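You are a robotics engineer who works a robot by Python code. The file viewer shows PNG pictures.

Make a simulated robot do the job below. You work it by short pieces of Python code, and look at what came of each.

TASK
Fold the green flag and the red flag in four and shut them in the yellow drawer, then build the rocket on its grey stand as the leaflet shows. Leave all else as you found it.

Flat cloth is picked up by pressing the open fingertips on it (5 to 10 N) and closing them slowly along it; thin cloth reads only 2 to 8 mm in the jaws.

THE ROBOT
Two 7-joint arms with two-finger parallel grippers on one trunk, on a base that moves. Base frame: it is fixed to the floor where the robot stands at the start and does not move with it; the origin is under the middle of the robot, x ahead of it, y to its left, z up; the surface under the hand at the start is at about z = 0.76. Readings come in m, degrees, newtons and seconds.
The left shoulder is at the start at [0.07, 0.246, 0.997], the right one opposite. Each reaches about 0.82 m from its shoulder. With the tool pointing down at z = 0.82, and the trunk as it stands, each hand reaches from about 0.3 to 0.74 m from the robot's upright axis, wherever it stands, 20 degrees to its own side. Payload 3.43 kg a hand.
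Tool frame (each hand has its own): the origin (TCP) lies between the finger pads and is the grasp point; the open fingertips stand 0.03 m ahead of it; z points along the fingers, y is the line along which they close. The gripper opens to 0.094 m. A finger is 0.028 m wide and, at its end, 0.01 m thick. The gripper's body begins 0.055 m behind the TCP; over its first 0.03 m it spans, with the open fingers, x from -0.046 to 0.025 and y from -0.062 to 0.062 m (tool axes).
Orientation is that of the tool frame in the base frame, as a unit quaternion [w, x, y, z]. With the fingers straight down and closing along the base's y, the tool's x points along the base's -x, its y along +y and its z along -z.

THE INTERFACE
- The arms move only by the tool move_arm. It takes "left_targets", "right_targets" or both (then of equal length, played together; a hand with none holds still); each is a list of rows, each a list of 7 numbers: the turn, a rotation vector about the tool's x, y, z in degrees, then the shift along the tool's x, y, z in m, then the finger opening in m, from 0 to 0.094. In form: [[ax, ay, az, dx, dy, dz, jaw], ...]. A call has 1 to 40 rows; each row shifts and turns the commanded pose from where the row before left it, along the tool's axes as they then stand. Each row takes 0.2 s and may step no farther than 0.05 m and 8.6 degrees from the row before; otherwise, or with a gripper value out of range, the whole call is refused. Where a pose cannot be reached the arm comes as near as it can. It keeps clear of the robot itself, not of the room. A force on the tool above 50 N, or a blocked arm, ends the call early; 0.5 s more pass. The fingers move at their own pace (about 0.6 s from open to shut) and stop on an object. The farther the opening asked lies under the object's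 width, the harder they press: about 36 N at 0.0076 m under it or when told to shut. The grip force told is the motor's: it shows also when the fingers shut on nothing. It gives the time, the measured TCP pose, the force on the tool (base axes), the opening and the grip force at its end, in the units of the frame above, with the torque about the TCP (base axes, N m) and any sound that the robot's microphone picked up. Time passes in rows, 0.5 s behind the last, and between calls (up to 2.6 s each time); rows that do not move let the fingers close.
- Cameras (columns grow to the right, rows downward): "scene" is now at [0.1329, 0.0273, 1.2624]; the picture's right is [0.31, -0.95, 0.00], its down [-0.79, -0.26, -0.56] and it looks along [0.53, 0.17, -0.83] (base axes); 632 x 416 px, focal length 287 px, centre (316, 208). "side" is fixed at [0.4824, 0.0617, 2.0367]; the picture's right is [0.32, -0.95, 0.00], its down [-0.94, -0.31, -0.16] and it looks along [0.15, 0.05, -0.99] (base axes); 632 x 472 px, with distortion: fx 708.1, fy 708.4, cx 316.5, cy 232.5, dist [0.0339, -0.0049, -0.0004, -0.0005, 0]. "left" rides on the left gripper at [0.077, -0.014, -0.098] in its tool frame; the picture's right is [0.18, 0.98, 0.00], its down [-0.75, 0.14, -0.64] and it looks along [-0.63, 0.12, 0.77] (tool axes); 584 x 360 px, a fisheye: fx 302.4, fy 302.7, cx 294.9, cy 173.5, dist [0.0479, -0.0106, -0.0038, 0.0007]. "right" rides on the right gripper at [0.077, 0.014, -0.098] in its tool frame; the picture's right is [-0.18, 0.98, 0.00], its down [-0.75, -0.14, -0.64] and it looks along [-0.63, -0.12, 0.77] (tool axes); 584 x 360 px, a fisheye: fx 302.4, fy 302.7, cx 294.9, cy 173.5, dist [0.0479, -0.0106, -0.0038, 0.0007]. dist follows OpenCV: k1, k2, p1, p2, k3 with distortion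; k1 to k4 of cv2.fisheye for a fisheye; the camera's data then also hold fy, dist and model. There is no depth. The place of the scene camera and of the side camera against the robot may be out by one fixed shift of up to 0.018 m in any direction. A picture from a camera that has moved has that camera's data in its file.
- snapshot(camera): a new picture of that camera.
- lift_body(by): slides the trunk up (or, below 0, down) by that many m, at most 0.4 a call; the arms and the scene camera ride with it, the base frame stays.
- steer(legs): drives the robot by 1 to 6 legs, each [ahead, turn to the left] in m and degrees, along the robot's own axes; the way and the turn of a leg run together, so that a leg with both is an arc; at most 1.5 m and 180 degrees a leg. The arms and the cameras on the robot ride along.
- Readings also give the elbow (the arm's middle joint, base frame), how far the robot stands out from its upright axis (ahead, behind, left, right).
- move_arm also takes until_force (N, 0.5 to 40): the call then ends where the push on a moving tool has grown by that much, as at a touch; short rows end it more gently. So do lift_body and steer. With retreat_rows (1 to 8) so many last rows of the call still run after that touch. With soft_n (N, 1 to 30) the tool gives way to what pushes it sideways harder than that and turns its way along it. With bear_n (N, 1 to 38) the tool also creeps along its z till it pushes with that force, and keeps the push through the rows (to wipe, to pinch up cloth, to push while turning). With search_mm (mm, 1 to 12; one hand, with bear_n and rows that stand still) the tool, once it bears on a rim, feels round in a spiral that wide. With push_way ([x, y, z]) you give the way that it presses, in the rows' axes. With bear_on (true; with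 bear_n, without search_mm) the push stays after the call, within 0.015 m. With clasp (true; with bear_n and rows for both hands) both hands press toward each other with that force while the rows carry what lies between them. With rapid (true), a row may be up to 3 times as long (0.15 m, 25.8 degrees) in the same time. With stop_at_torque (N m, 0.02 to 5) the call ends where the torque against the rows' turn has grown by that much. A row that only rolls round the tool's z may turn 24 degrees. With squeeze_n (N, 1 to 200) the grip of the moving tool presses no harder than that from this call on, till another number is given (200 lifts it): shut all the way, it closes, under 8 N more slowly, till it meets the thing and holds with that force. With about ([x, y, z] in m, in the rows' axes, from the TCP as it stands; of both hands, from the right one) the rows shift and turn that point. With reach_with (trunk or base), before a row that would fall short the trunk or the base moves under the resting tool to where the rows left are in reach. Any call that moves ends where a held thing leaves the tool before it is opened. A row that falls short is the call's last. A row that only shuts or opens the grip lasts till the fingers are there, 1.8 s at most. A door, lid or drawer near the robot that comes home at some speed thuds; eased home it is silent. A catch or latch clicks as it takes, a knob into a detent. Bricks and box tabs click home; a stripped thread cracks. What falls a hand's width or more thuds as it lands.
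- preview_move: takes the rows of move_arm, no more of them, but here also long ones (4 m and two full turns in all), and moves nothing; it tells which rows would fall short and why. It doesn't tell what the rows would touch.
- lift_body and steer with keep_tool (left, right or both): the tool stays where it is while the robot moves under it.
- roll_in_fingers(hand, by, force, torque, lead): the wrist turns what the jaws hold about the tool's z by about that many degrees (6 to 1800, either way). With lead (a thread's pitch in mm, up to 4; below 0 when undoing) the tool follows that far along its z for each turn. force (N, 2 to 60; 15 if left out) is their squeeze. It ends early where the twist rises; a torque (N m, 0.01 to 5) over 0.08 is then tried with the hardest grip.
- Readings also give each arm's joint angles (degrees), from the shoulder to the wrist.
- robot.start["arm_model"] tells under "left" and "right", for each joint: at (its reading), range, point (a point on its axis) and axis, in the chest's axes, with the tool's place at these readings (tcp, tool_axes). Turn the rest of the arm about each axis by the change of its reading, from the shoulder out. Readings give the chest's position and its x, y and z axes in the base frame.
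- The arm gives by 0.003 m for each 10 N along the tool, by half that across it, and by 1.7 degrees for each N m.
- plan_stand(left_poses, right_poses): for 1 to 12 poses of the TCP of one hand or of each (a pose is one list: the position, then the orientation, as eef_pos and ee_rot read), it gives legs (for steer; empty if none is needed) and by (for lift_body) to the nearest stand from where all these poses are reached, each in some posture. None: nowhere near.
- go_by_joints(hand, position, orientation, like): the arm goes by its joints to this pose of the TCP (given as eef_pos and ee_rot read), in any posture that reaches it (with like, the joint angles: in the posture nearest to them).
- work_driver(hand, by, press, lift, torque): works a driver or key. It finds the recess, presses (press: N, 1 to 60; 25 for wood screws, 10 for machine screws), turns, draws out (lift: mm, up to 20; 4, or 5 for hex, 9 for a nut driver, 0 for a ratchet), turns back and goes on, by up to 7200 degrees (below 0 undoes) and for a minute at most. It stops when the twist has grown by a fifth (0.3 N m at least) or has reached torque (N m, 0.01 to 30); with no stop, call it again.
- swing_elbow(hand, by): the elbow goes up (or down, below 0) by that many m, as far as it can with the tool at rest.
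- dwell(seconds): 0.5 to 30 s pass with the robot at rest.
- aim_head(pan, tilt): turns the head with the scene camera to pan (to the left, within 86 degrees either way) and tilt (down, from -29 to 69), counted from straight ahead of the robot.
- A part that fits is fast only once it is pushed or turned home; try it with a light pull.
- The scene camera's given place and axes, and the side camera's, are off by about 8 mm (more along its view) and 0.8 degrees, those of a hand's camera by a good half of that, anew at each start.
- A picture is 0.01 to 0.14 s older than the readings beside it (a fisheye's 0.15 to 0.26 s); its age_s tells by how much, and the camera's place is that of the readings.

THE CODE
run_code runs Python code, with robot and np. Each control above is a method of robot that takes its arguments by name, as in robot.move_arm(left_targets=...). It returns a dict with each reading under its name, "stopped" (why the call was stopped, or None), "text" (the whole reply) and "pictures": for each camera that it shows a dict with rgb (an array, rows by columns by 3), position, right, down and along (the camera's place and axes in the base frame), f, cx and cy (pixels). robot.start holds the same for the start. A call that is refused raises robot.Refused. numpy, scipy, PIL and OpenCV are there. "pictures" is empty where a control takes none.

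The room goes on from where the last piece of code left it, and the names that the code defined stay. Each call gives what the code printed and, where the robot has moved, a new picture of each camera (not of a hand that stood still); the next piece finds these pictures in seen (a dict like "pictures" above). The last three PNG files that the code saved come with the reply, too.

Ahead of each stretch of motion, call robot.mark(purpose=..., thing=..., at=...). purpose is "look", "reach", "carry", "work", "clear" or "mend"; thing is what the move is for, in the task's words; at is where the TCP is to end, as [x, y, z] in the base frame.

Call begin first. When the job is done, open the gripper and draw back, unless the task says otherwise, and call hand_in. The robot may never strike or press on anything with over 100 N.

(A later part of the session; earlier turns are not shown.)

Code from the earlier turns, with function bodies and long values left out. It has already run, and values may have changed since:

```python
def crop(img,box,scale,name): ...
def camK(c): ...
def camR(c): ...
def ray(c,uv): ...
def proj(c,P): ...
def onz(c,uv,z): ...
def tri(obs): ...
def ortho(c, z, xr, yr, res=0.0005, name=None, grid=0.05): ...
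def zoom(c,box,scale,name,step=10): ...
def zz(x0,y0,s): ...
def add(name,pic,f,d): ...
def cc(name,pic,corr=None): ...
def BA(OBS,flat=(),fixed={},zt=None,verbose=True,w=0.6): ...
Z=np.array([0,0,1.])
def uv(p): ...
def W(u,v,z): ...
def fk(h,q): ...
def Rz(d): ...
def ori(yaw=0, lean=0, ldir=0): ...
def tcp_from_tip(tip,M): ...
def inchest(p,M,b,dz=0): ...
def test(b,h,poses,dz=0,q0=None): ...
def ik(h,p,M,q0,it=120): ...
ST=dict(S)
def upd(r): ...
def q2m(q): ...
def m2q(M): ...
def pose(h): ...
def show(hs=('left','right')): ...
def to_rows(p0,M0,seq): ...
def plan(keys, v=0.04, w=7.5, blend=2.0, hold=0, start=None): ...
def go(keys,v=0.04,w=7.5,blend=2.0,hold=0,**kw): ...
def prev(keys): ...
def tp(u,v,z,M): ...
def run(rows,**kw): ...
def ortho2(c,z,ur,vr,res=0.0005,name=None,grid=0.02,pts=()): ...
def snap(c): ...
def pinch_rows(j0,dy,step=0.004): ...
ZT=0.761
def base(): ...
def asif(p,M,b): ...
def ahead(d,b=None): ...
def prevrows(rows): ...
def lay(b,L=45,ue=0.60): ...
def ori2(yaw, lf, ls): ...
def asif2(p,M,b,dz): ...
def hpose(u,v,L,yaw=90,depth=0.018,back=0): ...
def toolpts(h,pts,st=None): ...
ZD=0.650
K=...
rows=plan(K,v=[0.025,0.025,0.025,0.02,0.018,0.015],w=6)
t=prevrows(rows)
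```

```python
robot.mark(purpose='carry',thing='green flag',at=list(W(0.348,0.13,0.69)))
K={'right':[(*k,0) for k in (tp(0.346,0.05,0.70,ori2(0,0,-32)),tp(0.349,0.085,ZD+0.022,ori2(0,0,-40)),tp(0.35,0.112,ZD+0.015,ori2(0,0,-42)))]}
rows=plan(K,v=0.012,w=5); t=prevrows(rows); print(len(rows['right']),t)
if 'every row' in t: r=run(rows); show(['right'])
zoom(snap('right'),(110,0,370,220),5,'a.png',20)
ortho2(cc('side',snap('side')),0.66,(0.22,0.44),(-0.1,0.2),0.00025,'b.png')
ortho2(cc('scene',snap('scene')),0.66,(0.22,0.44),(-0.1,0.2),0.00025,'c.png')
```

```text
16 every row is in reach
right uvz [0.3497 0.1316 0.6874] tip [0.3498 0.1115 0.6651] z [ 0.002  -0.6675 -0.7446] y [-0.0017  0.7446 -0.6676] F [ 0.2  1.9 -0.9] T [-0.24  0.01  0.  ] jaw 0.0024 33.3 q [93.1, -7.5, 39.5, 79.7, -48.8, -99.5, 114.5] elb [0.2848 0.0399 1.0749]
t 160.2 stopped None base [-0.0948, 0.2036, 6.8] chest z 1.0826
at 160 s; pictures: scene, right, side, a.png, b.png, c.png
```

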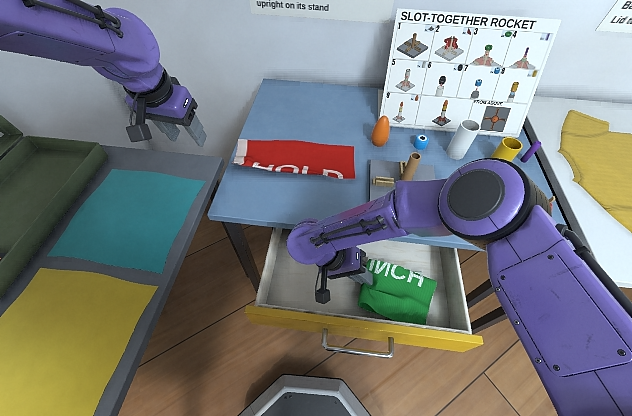

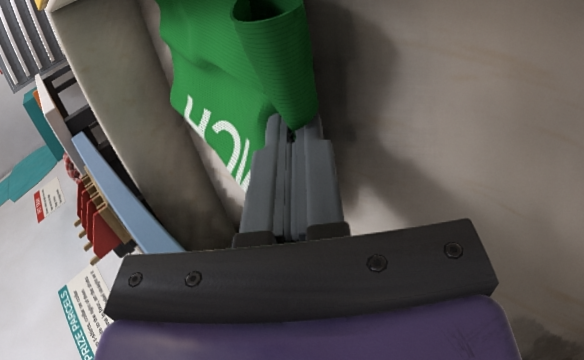

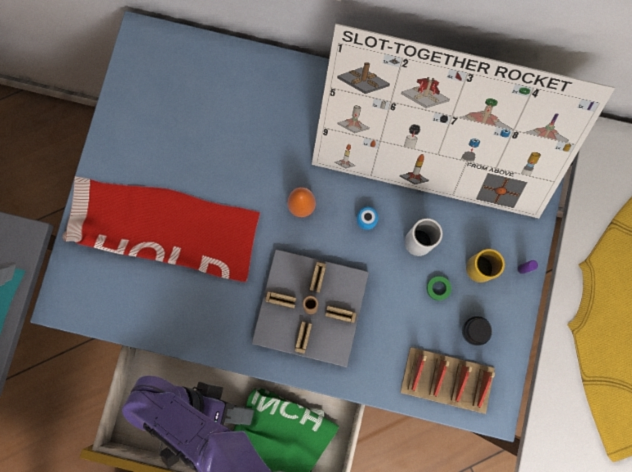

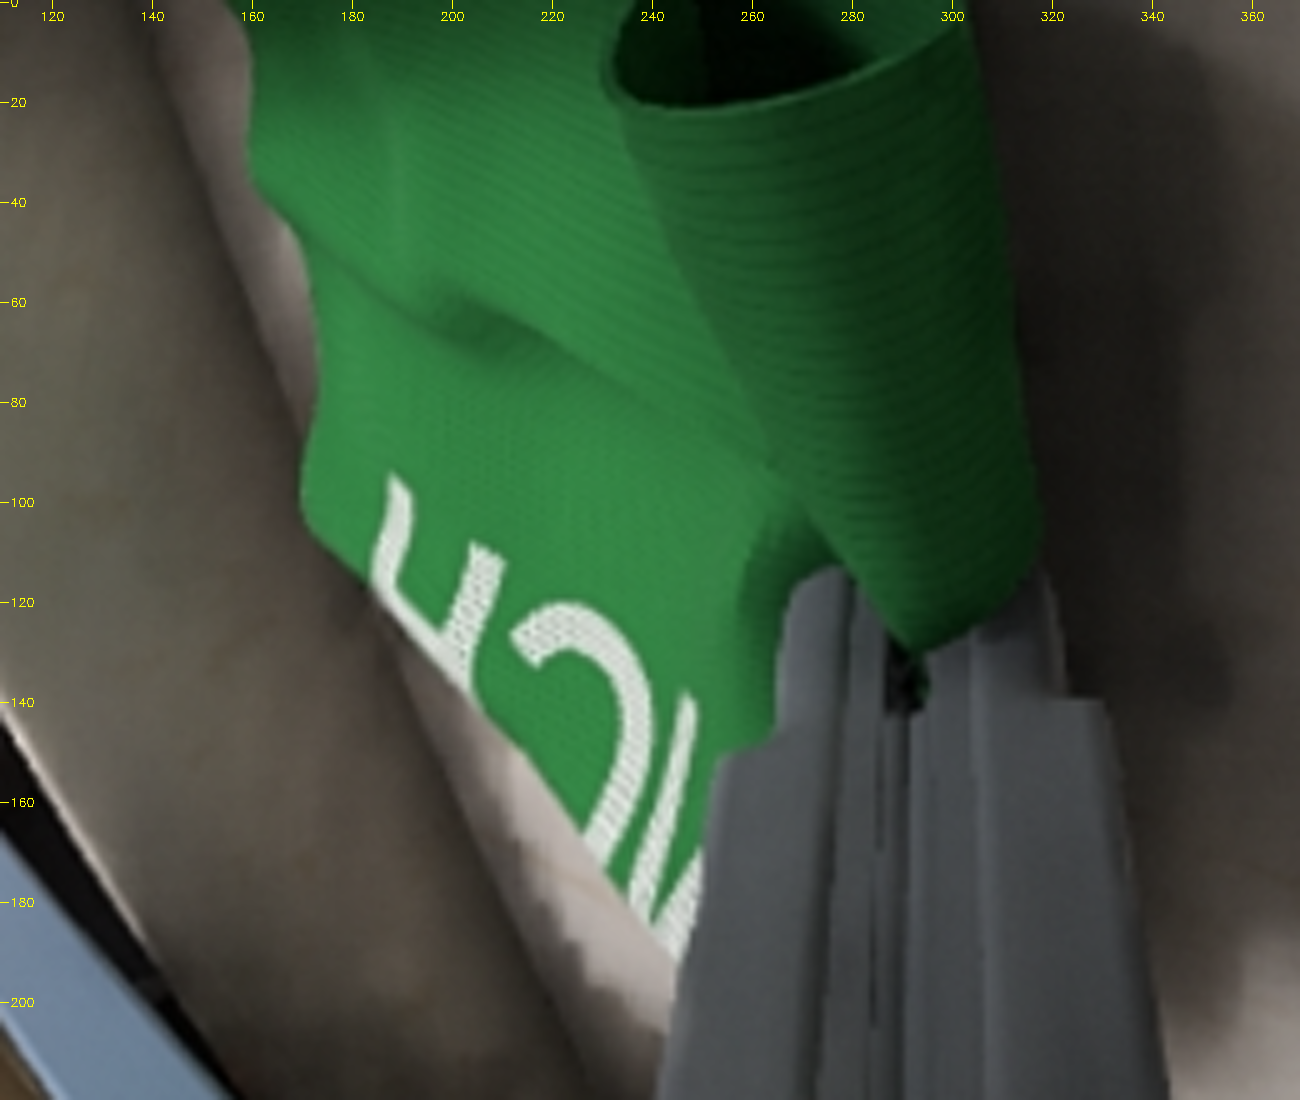

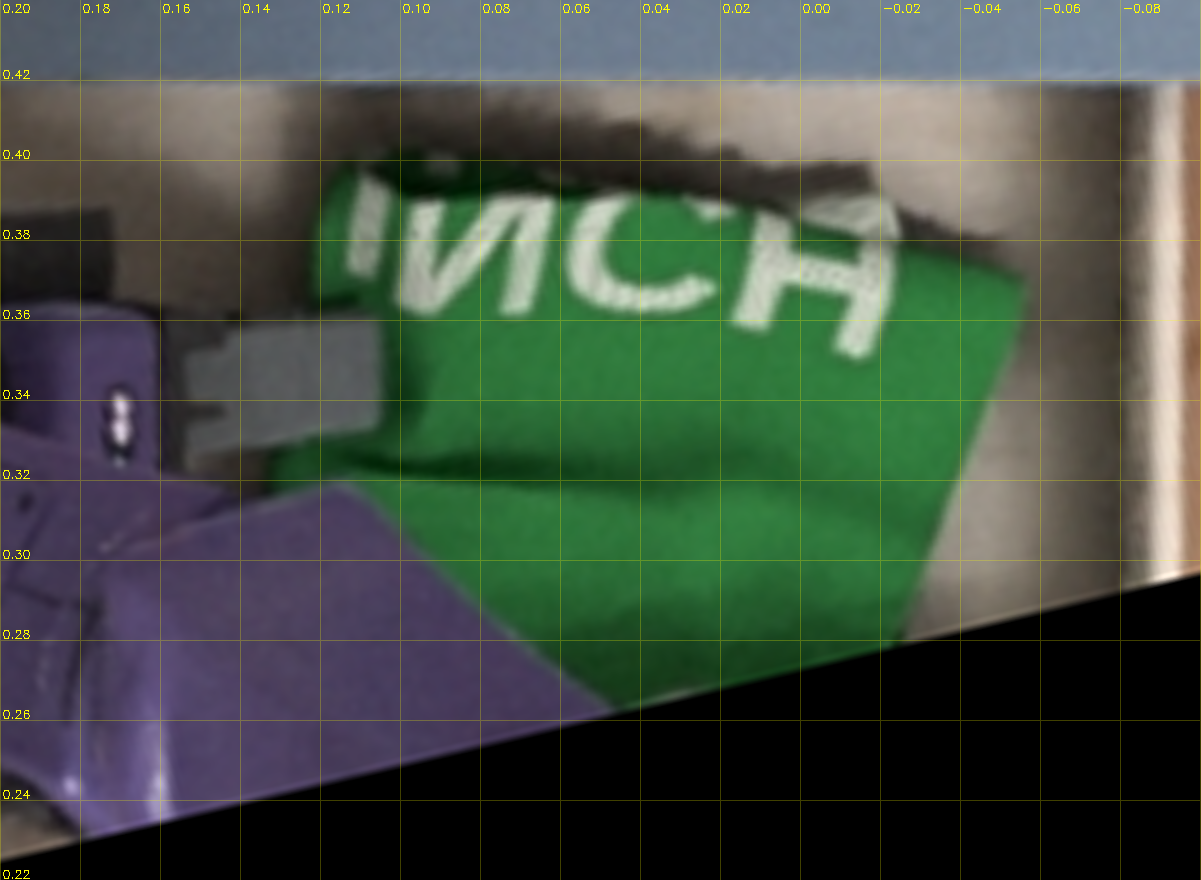

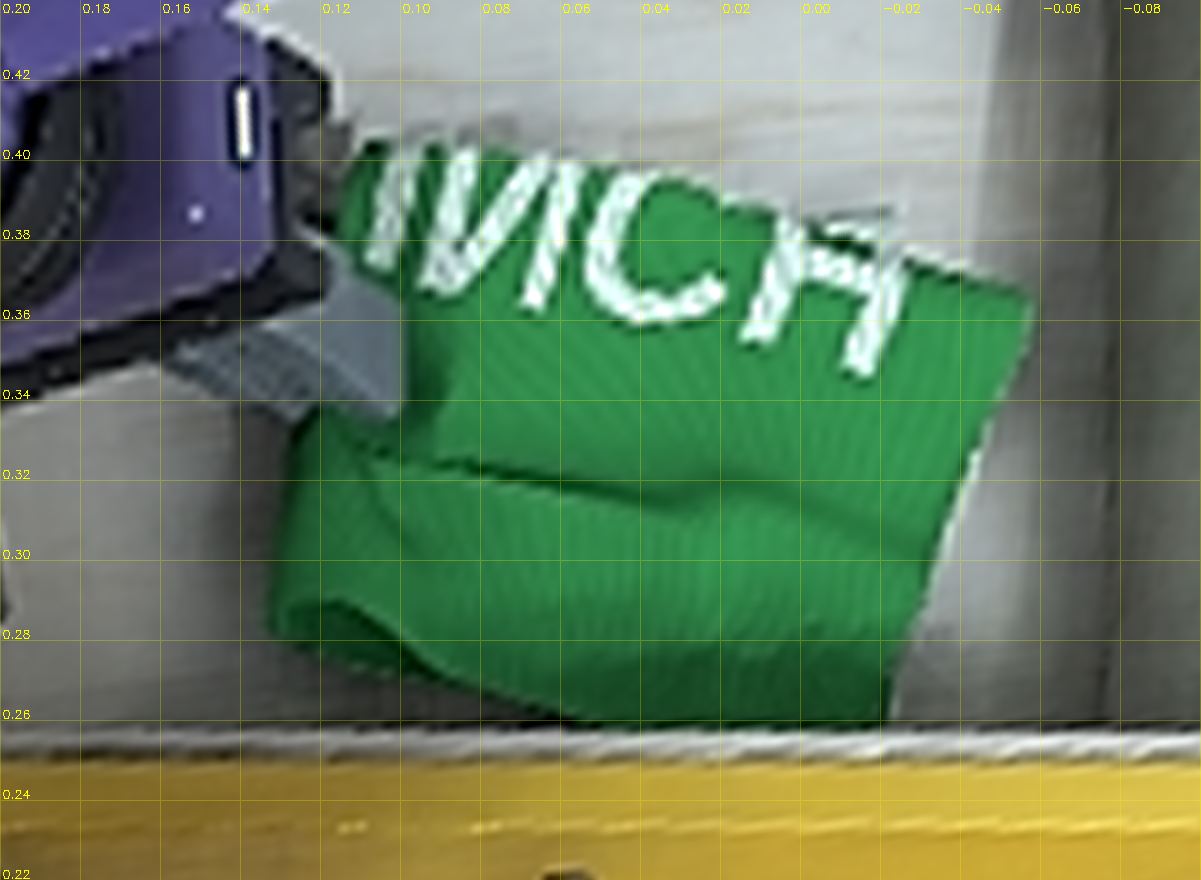

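```python
M=ori2(0,0,-51)
K={'right':[(*tp(0.35,0.121,ZD+0.013,M),0)]}
rows=plan(K,v=0.008,w=4); t=prevrows(rows); print(t)
if 'every row' in t:
    r=run(rows); show(['right'])
    robot.mark(purpose='clear',thing='green flag',at=list(W(0.32,0.05,0.86)))
    # the upper finger lies on the tool's -y side
    r=run({'right':[[0,0,0,0,-0.004,0,0.011],[0,0,0,0,-0.004,0,0.02],[0,0,0,0,0,0,0.02]]})
    p,M=pose('right')
    K={'right':[(p-0.04*M[:,2],M,0.022),(*tp(0.335,0.15,0.76,ori2(0,0,-25)),0.022),(*tp(0.33,0.03,0.82,ori2(0,0,0)),0.022),(*tp(0.325,-0.12,0.82,ori2(0,0,0)),0.022)]}
    rows=plan(K,v=[0.012,0.03,0.04,0.04]); t=prevrows(rows); print(t)
    if 'every row' in t: r=run(rows); show(['right'])
ortho2(cc('side',snap('side')),0.66,(0.22,0.44),(-0.1,0.2),0.00025,'b.png')
ortho2(cc('scene',snap('scene')),0.66,(0.22,0.44),(-0.1,0.2),0.00025,'c.png')
ortho2(cc('side',snap('side')),0.76,(0.54,0.76),(0.14,0.55),0.0003,'a.png')
```

```text
every row is in reach
right uvz [0.3498 0.1446 0.6811] tip [0.3498 0.1212 0.6624] z [ 0.0009 -0.7809 -0.6247] y [ 0.0019  0.6247 -0.7809] F [ 0.8  2.4 -0.8] T [-0.25  0.03 -0.06] jaw 0.0024 34.2 q [87.1, -14.7, 37.7, 68.2, -41.2, -113.0, 118.8] elb [0.2722 0.0729 1.042 ]
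t 161.8 stopped None base [-0.0948, 0.2036, 6.8] chest z 1.0793
every row is in reach
right uvz [ 0.3261 -0.1207  0.8499] tip [ 0.326  -0.1205  0.8199] z [-0.0039  0.0041 -1.    ] y [-0.0053  1.      0.0042] F [-0.6  0.3  0.3] T [-0.03 -0.06  0.  ] jaw 0.0204 0.1 q [118.7, 87.6, 53.6, 126.0, -62.6, -99.9, 71.5] elb [ 0.0565 -0.3171  1.082 ]
t 166.6 stopped None base [-0.0948, 0.2036, 6.8] chest z 1.0803
at 167 s; pictures: scene, right, side, b.png, c.png, a.png
```

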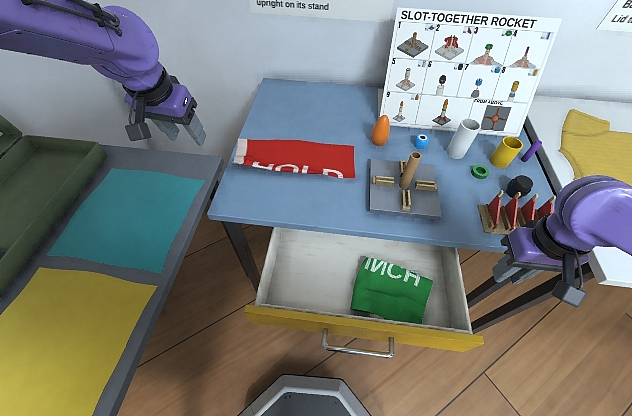

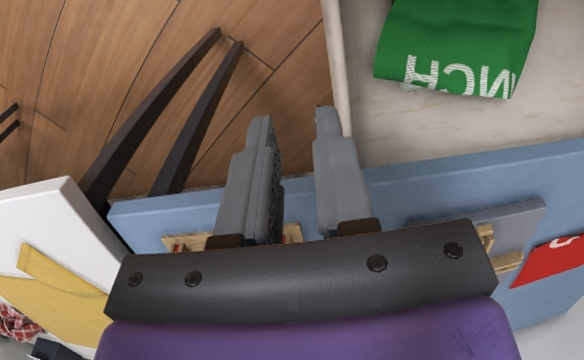

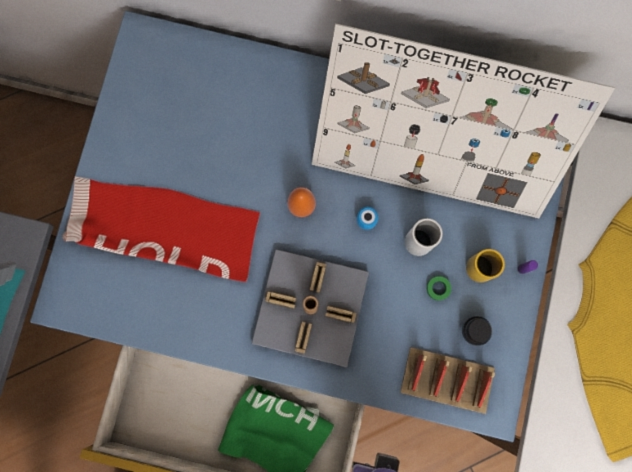

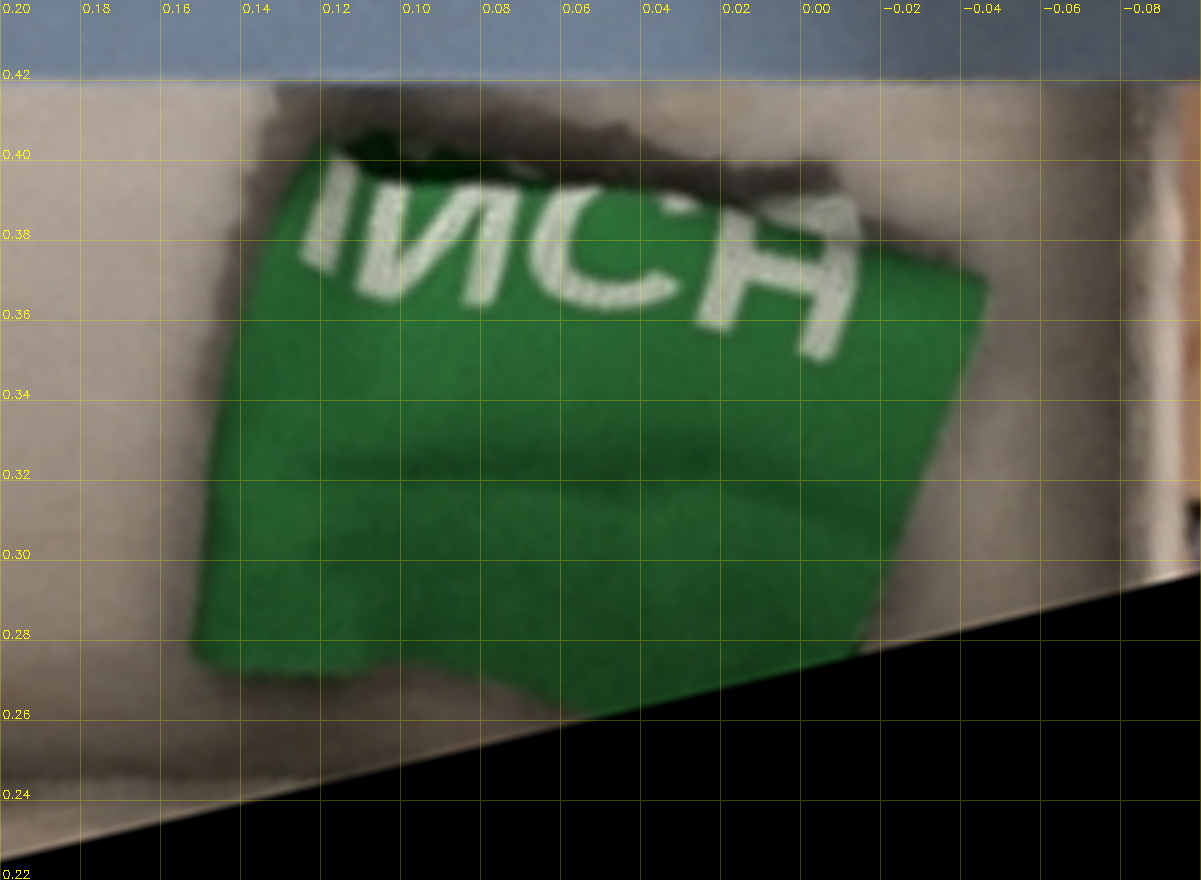

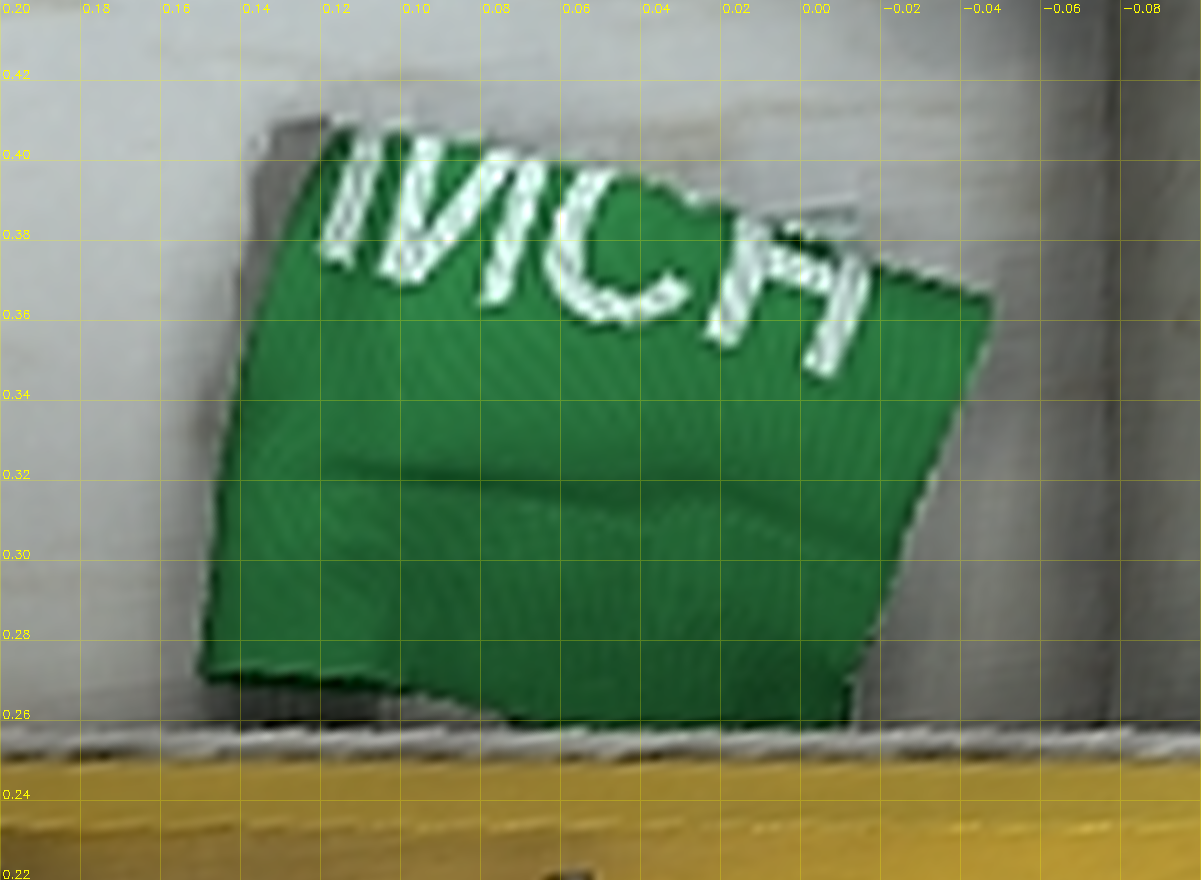

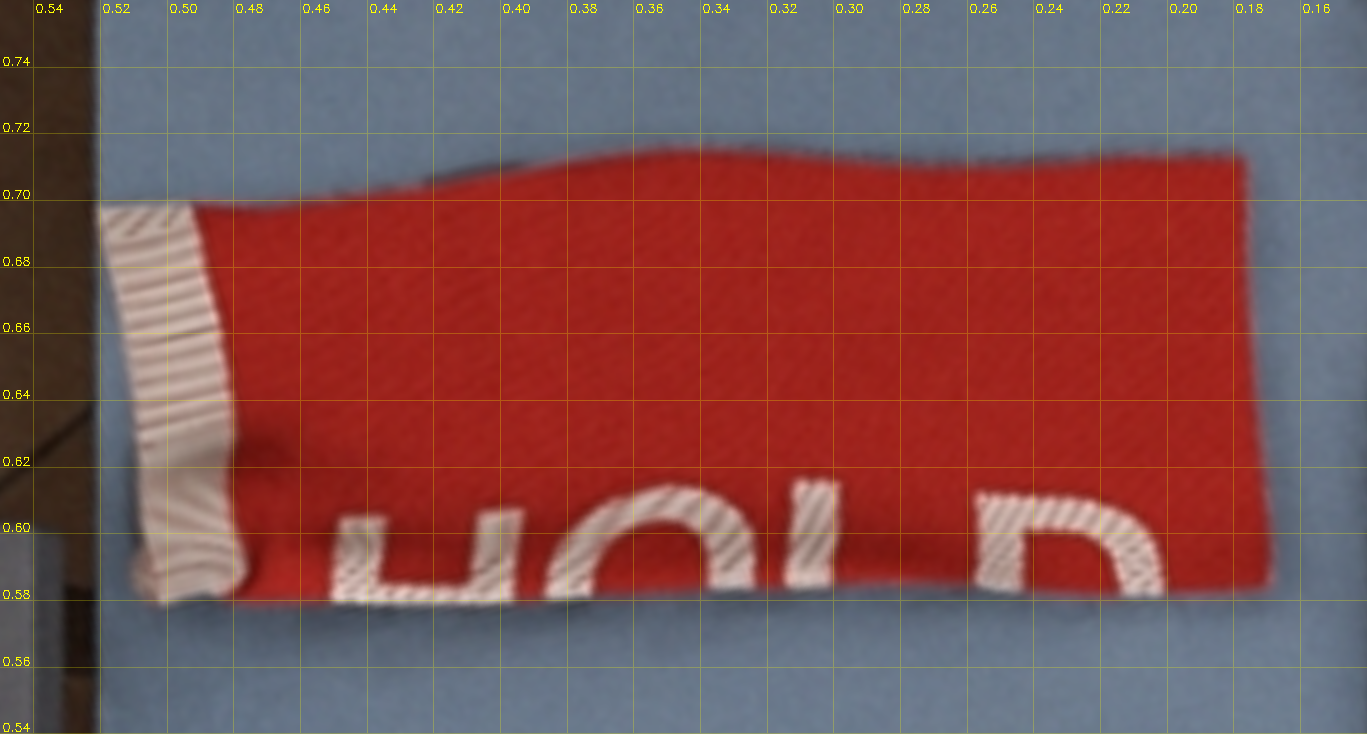

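```python
robot.mark(purpose='reach',thing='red flag',at=list(W(0.64,0.352,0.79)))
for L in (15,18,21,24):
    K={'left':[(*tp(0.62,0.385,0.84,ori(0,L)),0.05),(*tp(0.647,0.352,0.795,ori(0,L)),0.05),(*tp(0.647,0.352,ZT+0.008,ori(0,L)),0.05)]}
    q,e=ik('left',*inchest(*K['left'][-1][:2],base(),ST['chest position'][2]-0.997),ST['left_joint angles'])
    print(L,e,q.round())
    if e<0.001 and q[3]>24: break
rows=plan(K,v=[0.04,0.025,0.012]); t=prevrows(rows); print(t)
if 'every row' in t:
    r=run(rows); show(['left'])
    if not r['bad']:
        robot.mark(purpose='work',thing='red flag',at=list(W(0.64,0.352,0.79)))
        M=pose('left')[1]
        r=run({'left':[[0,0,0,0,0,0,0.05]]*7+pinch_rows(0.05,0)},bear_n=8,push_way=[float(a) for a in M.T@(-Z)]); show(['left'])
```

```text
15 0.0012607277992612155 [ 87. -13.  -2.  11.  18. -72.  31.]
18 0.00011024597645957514 [ 97. -14.  -3.  30.  17. -57.  26.]
every row is in reach
left uvz [0.6374 0.352  0.7966] tip [0.6466 0.352  0.768 ] z [ 0.3065  0.0008 -0.9519] y [-0.0023  1.      0.0001] F [0.9 1.1 0.9] T [-0.18  0.14 -0.03] jaw 0.0492 0.0 q [96.6, -14.1, -2.6, 29.9, 16.1, -57.2, 26.5] elb [0.265  0.4054 1.083 ]
t 169.4 stopped None base [-0.0948, 0.2036, 6.8] chest z 1.0803
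  >> left_mean force: [1.0, 1.17, 7.7] | right_mean force: [-0.29, 0.0, 0.23]
left uvz [0.6376 0.352  0.7951] tip [0.6469 0.3521 0.7666] z [ 0.3086  0.0043 -0.9512] y [-0.0009  1.      0.0042] F [1.7 1.2 8.1] T [-0.08  0.13  0.  ] jaw 0.0084 4.0 q [95.5, -14.1, -2.7, 28.3, 15.9, -57.9, 26.9] elb [0.265  0.4054 1.078 ]
t 180.4 stopped None base [-0.0948, 0.2036, 6.8] chest z 1.0803
at 180 s; pictures: scene, left, side
```

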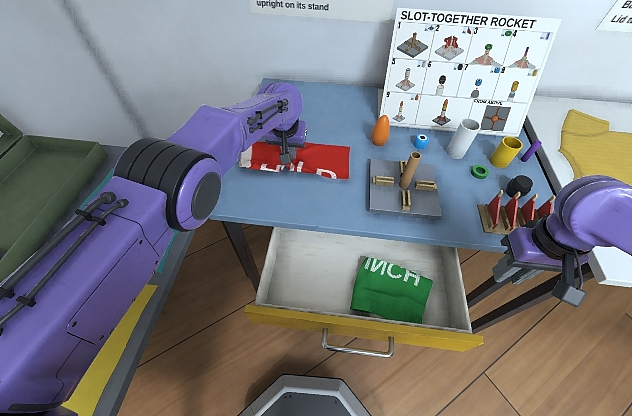

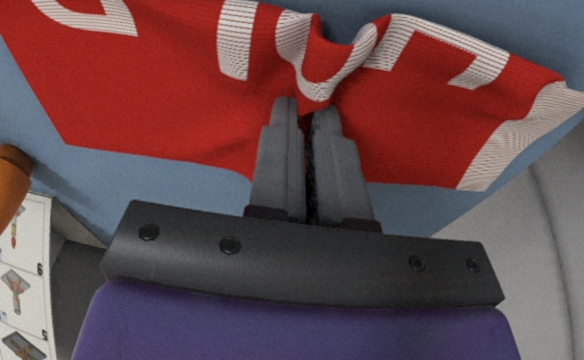

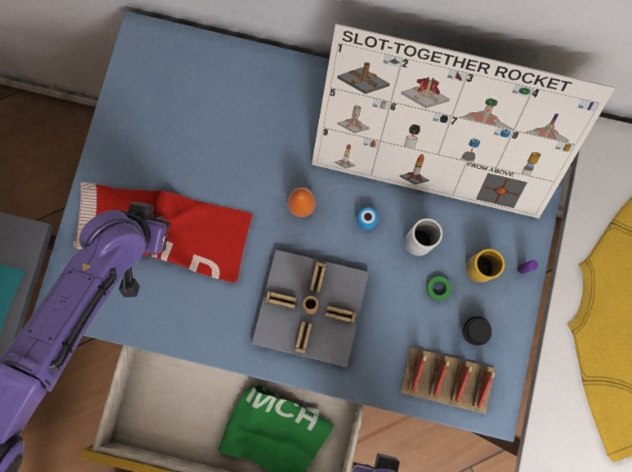

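```python
M=pose('left')[1]; d=M.T@(0.0012*Z)
r=run({'left':[[0,0,0,*d,0.0],[0,0,0,0,0,0,0.0],[0,0,0,0,0,0,0.0]]},squeeze_n=200); show(['left'])
zoom(snap('left'),(200,0,420,160),6,'a.png',20)
```

```text
>> left_mean force: [0.63, 1.17, 5.7] | right_mean force: [-0.29, -0.01, 0.3]
left uvz [0.6376 0.352  0.7958] tip [0.647  0.3521 0.7673] z [ 0.3104  0.0042 -0.9506] y [-0.0009  1.      0.0042] F [0.8 1.  5.4] T [-0.04  0.04  0.  ] jaw 0.0024 20.0 q [96.0, -14.2, -2.8, 29.1, 15.9, -57.4, 26.8] elb [0.265  0.4054 1.08  ]
t 181.3 stopped None base [-0.0948, 0.2036, 6.8] chest z 1.0803
at 181 s; pictures: scene, left, side, a.png
```

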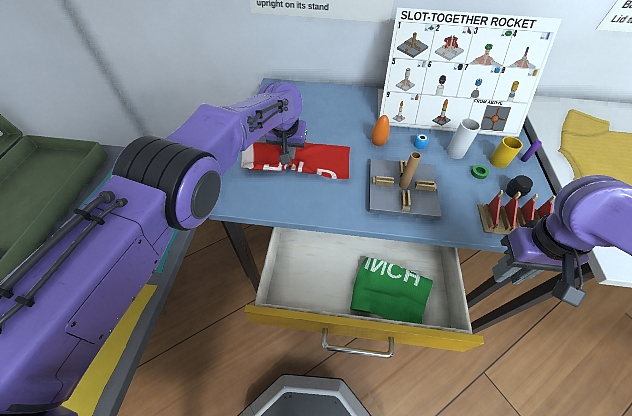

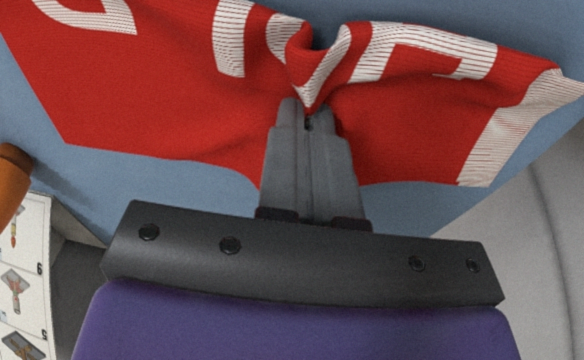

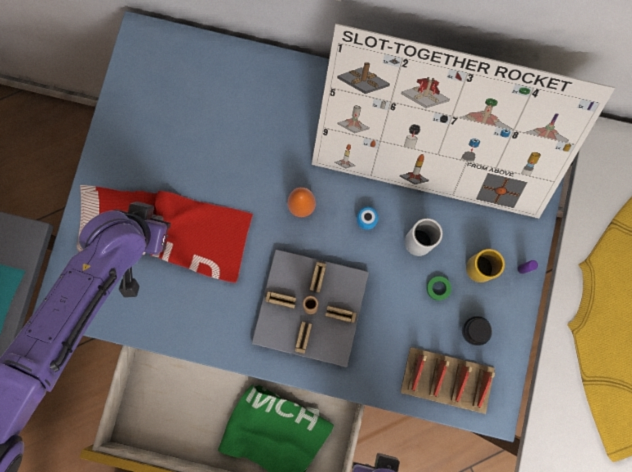

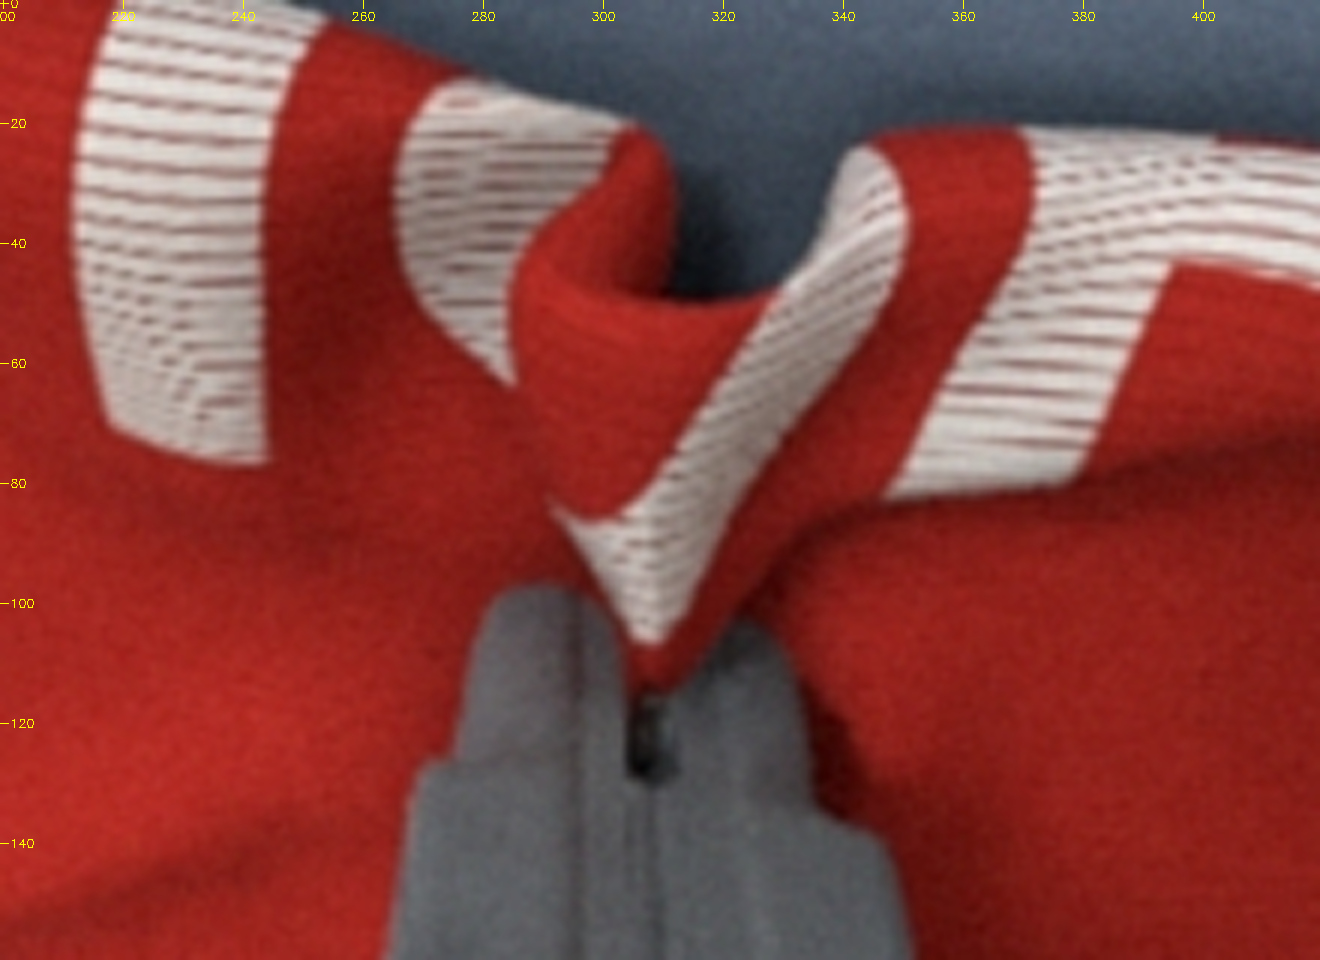

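```python
robot.mark(purpose='work',thing='red flag',at=list(W(0.62,0.355,0.97)))
K={'left':[(*tp(0.645,0.352,ZT+.10,ori(0,18)),0),(*tp(0.62,0.356,ZT+.185,ori(0,17)),0)]}
rows=plan(K,v=0.02); t=prevrows(rows); print(t)
if 'every row' in t: r=run(rows); show(['left'])
zoom(snap('scene'),(200,60,370,200),8,'b.png',20)
KL=[(*k,0) for k in (tp(0.45,0.39,0.945,ori(0,14)),tp(0.345,0.405,0.915,ori(0,12)),tp(0.34,0.41,0.835,ori(0,12)),tp(0.34,0.335,0.812,ori2(0,12,7)),tp(0.342,0.275,0.76,ori2(0,12,16)),tp(0.348,0.225,0.70,ori2(0,10,25)),tp(0.355,0.185,ZD+0.017,ori2(0,8,32)))]
print(prev({'left':KL}))
```

```text
every row is in reach
left uvz [0.6115 0.3562 0.9708] tip [0.6202 0.356  0.9421] z [ 0.2909 -0.0069 -0.9567] y [ 0.0009  1.     -0.0069] F [0.4 1.  0.5] T [-0.13  0.09 -0.06] jaw 0.0021 35.6 q [124.8, -12.7, 3.4, 50.1, 20.4, -67.0, 27.7] elb [0.2301 0.408  1.217 ]
t 184.1 stopped None base [-0.0948, 0.2036, 6.8] chest z 1.0803
every row is in reach
at 185 s; pictures: scene, left, side, b.png
```

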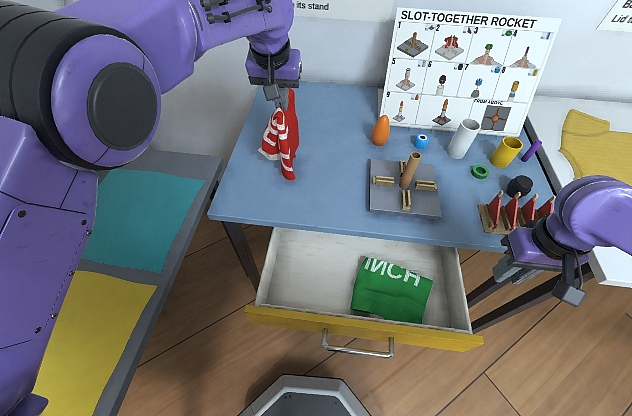

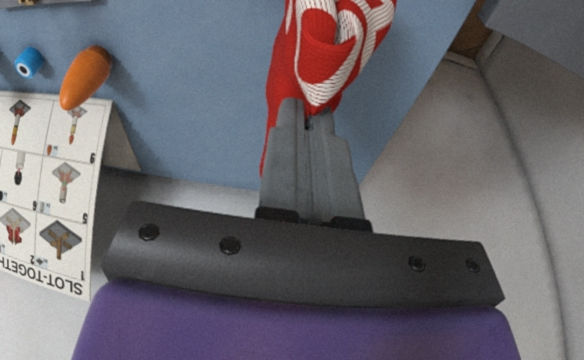

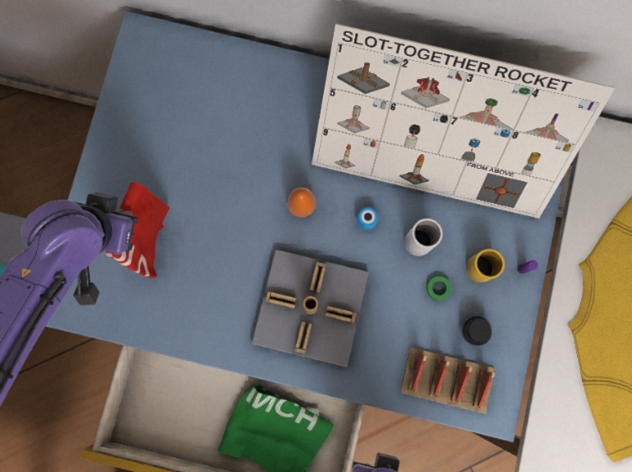

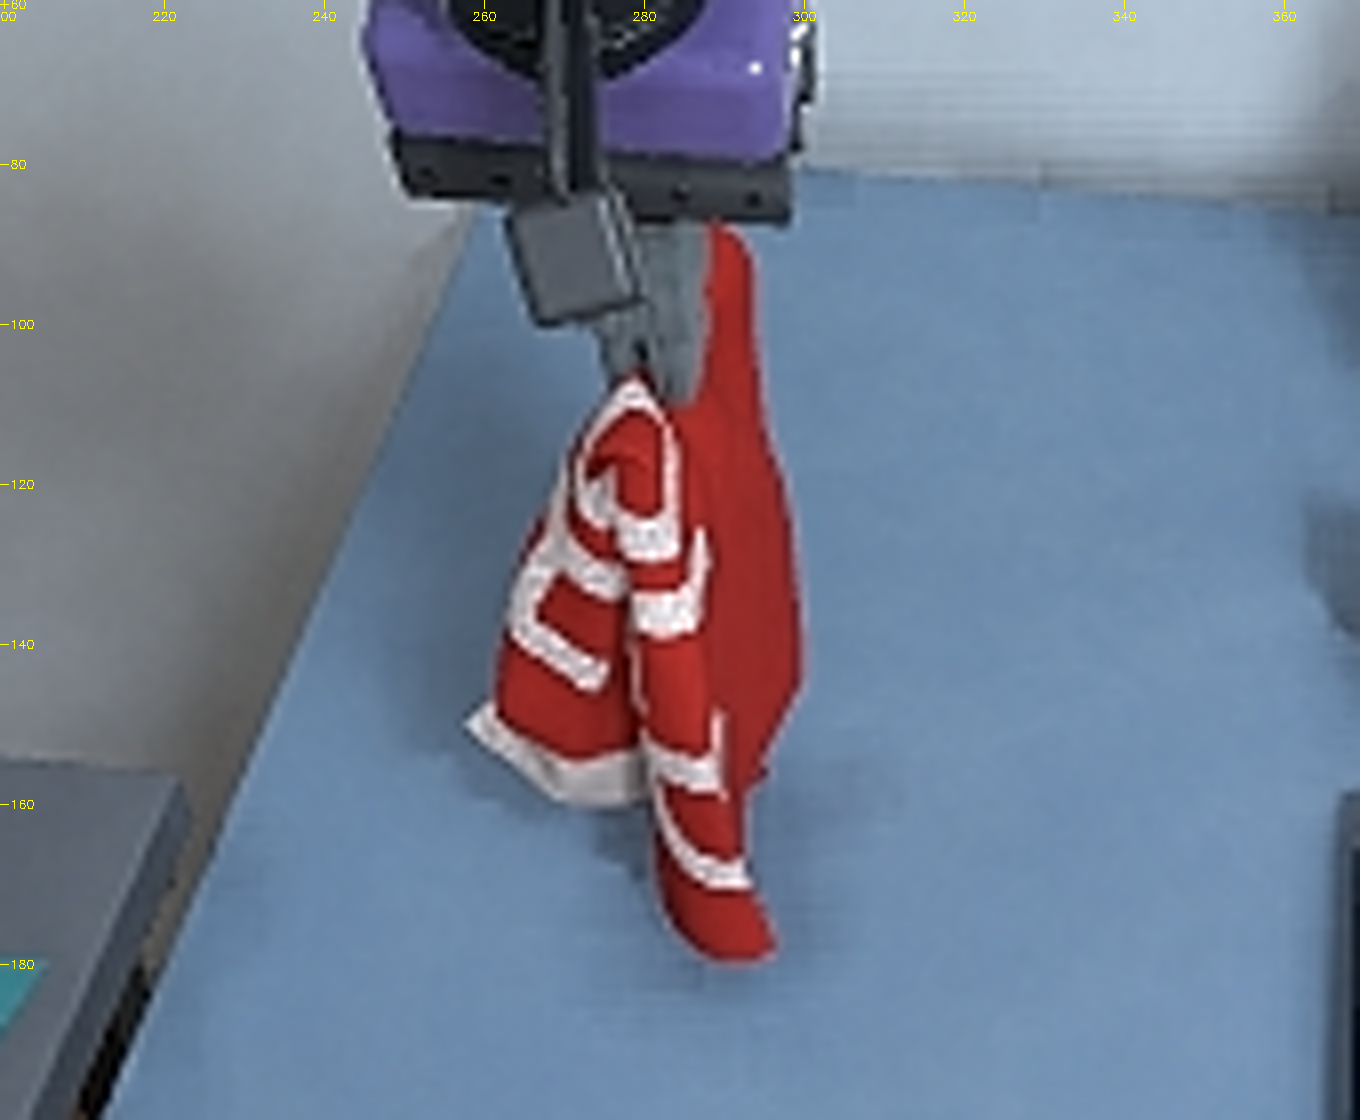

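```python
robot.mark(purpose='carry',thing='red flag',at=list(W(0.35,0.17,0.695)))
KL=[(*k,0) for k in (tp(0.44,0.385,0.955,ori(0,15)),tp(0.34,0.41,0.94,ori(0,13)),tp(0.335,0.418,0.84,ori(0,13)),tp(0.335,0.335,0.815,ori2(0,13,7)),tp(0.338,0.275,0.762,ori2(0,12,16)))]
rows=plan({'left':KL},v=[0.03,0.03,0.022,0.018,0.015],w=6); t=prevrows(rows); print(t)
if 'every row' in t: r=run(rows); show(['left'])
zoom(snap('scene'),(210,200,370,330),8,'b.png',20)
zoom(snap('side'),(50,330,260,472),7,'a.png',20)
```

```text
every row is in reach
left uvz [0.3315 0.2674 0.7915] tip [0.3374 0.2757 0.7633] z [ 0.1977  0.2751 -0.9409] y [-0.0543  0.9614  0.2697] F [0.2 0.8 0.6] T [-0.13  0.06  0.01] jaw 0.0021 35.7 q [124.3, -5.4, 42.8, 108.5, -58.6, -62.6, 110.6] elb [0.2294 0.4261 1.224 ]
t 191.6 stopped None base [-0.0948, 0.2036, 6.8] chest z 1.0804
at 192 s; pictures: scene, left, side, b.png, a.png
```

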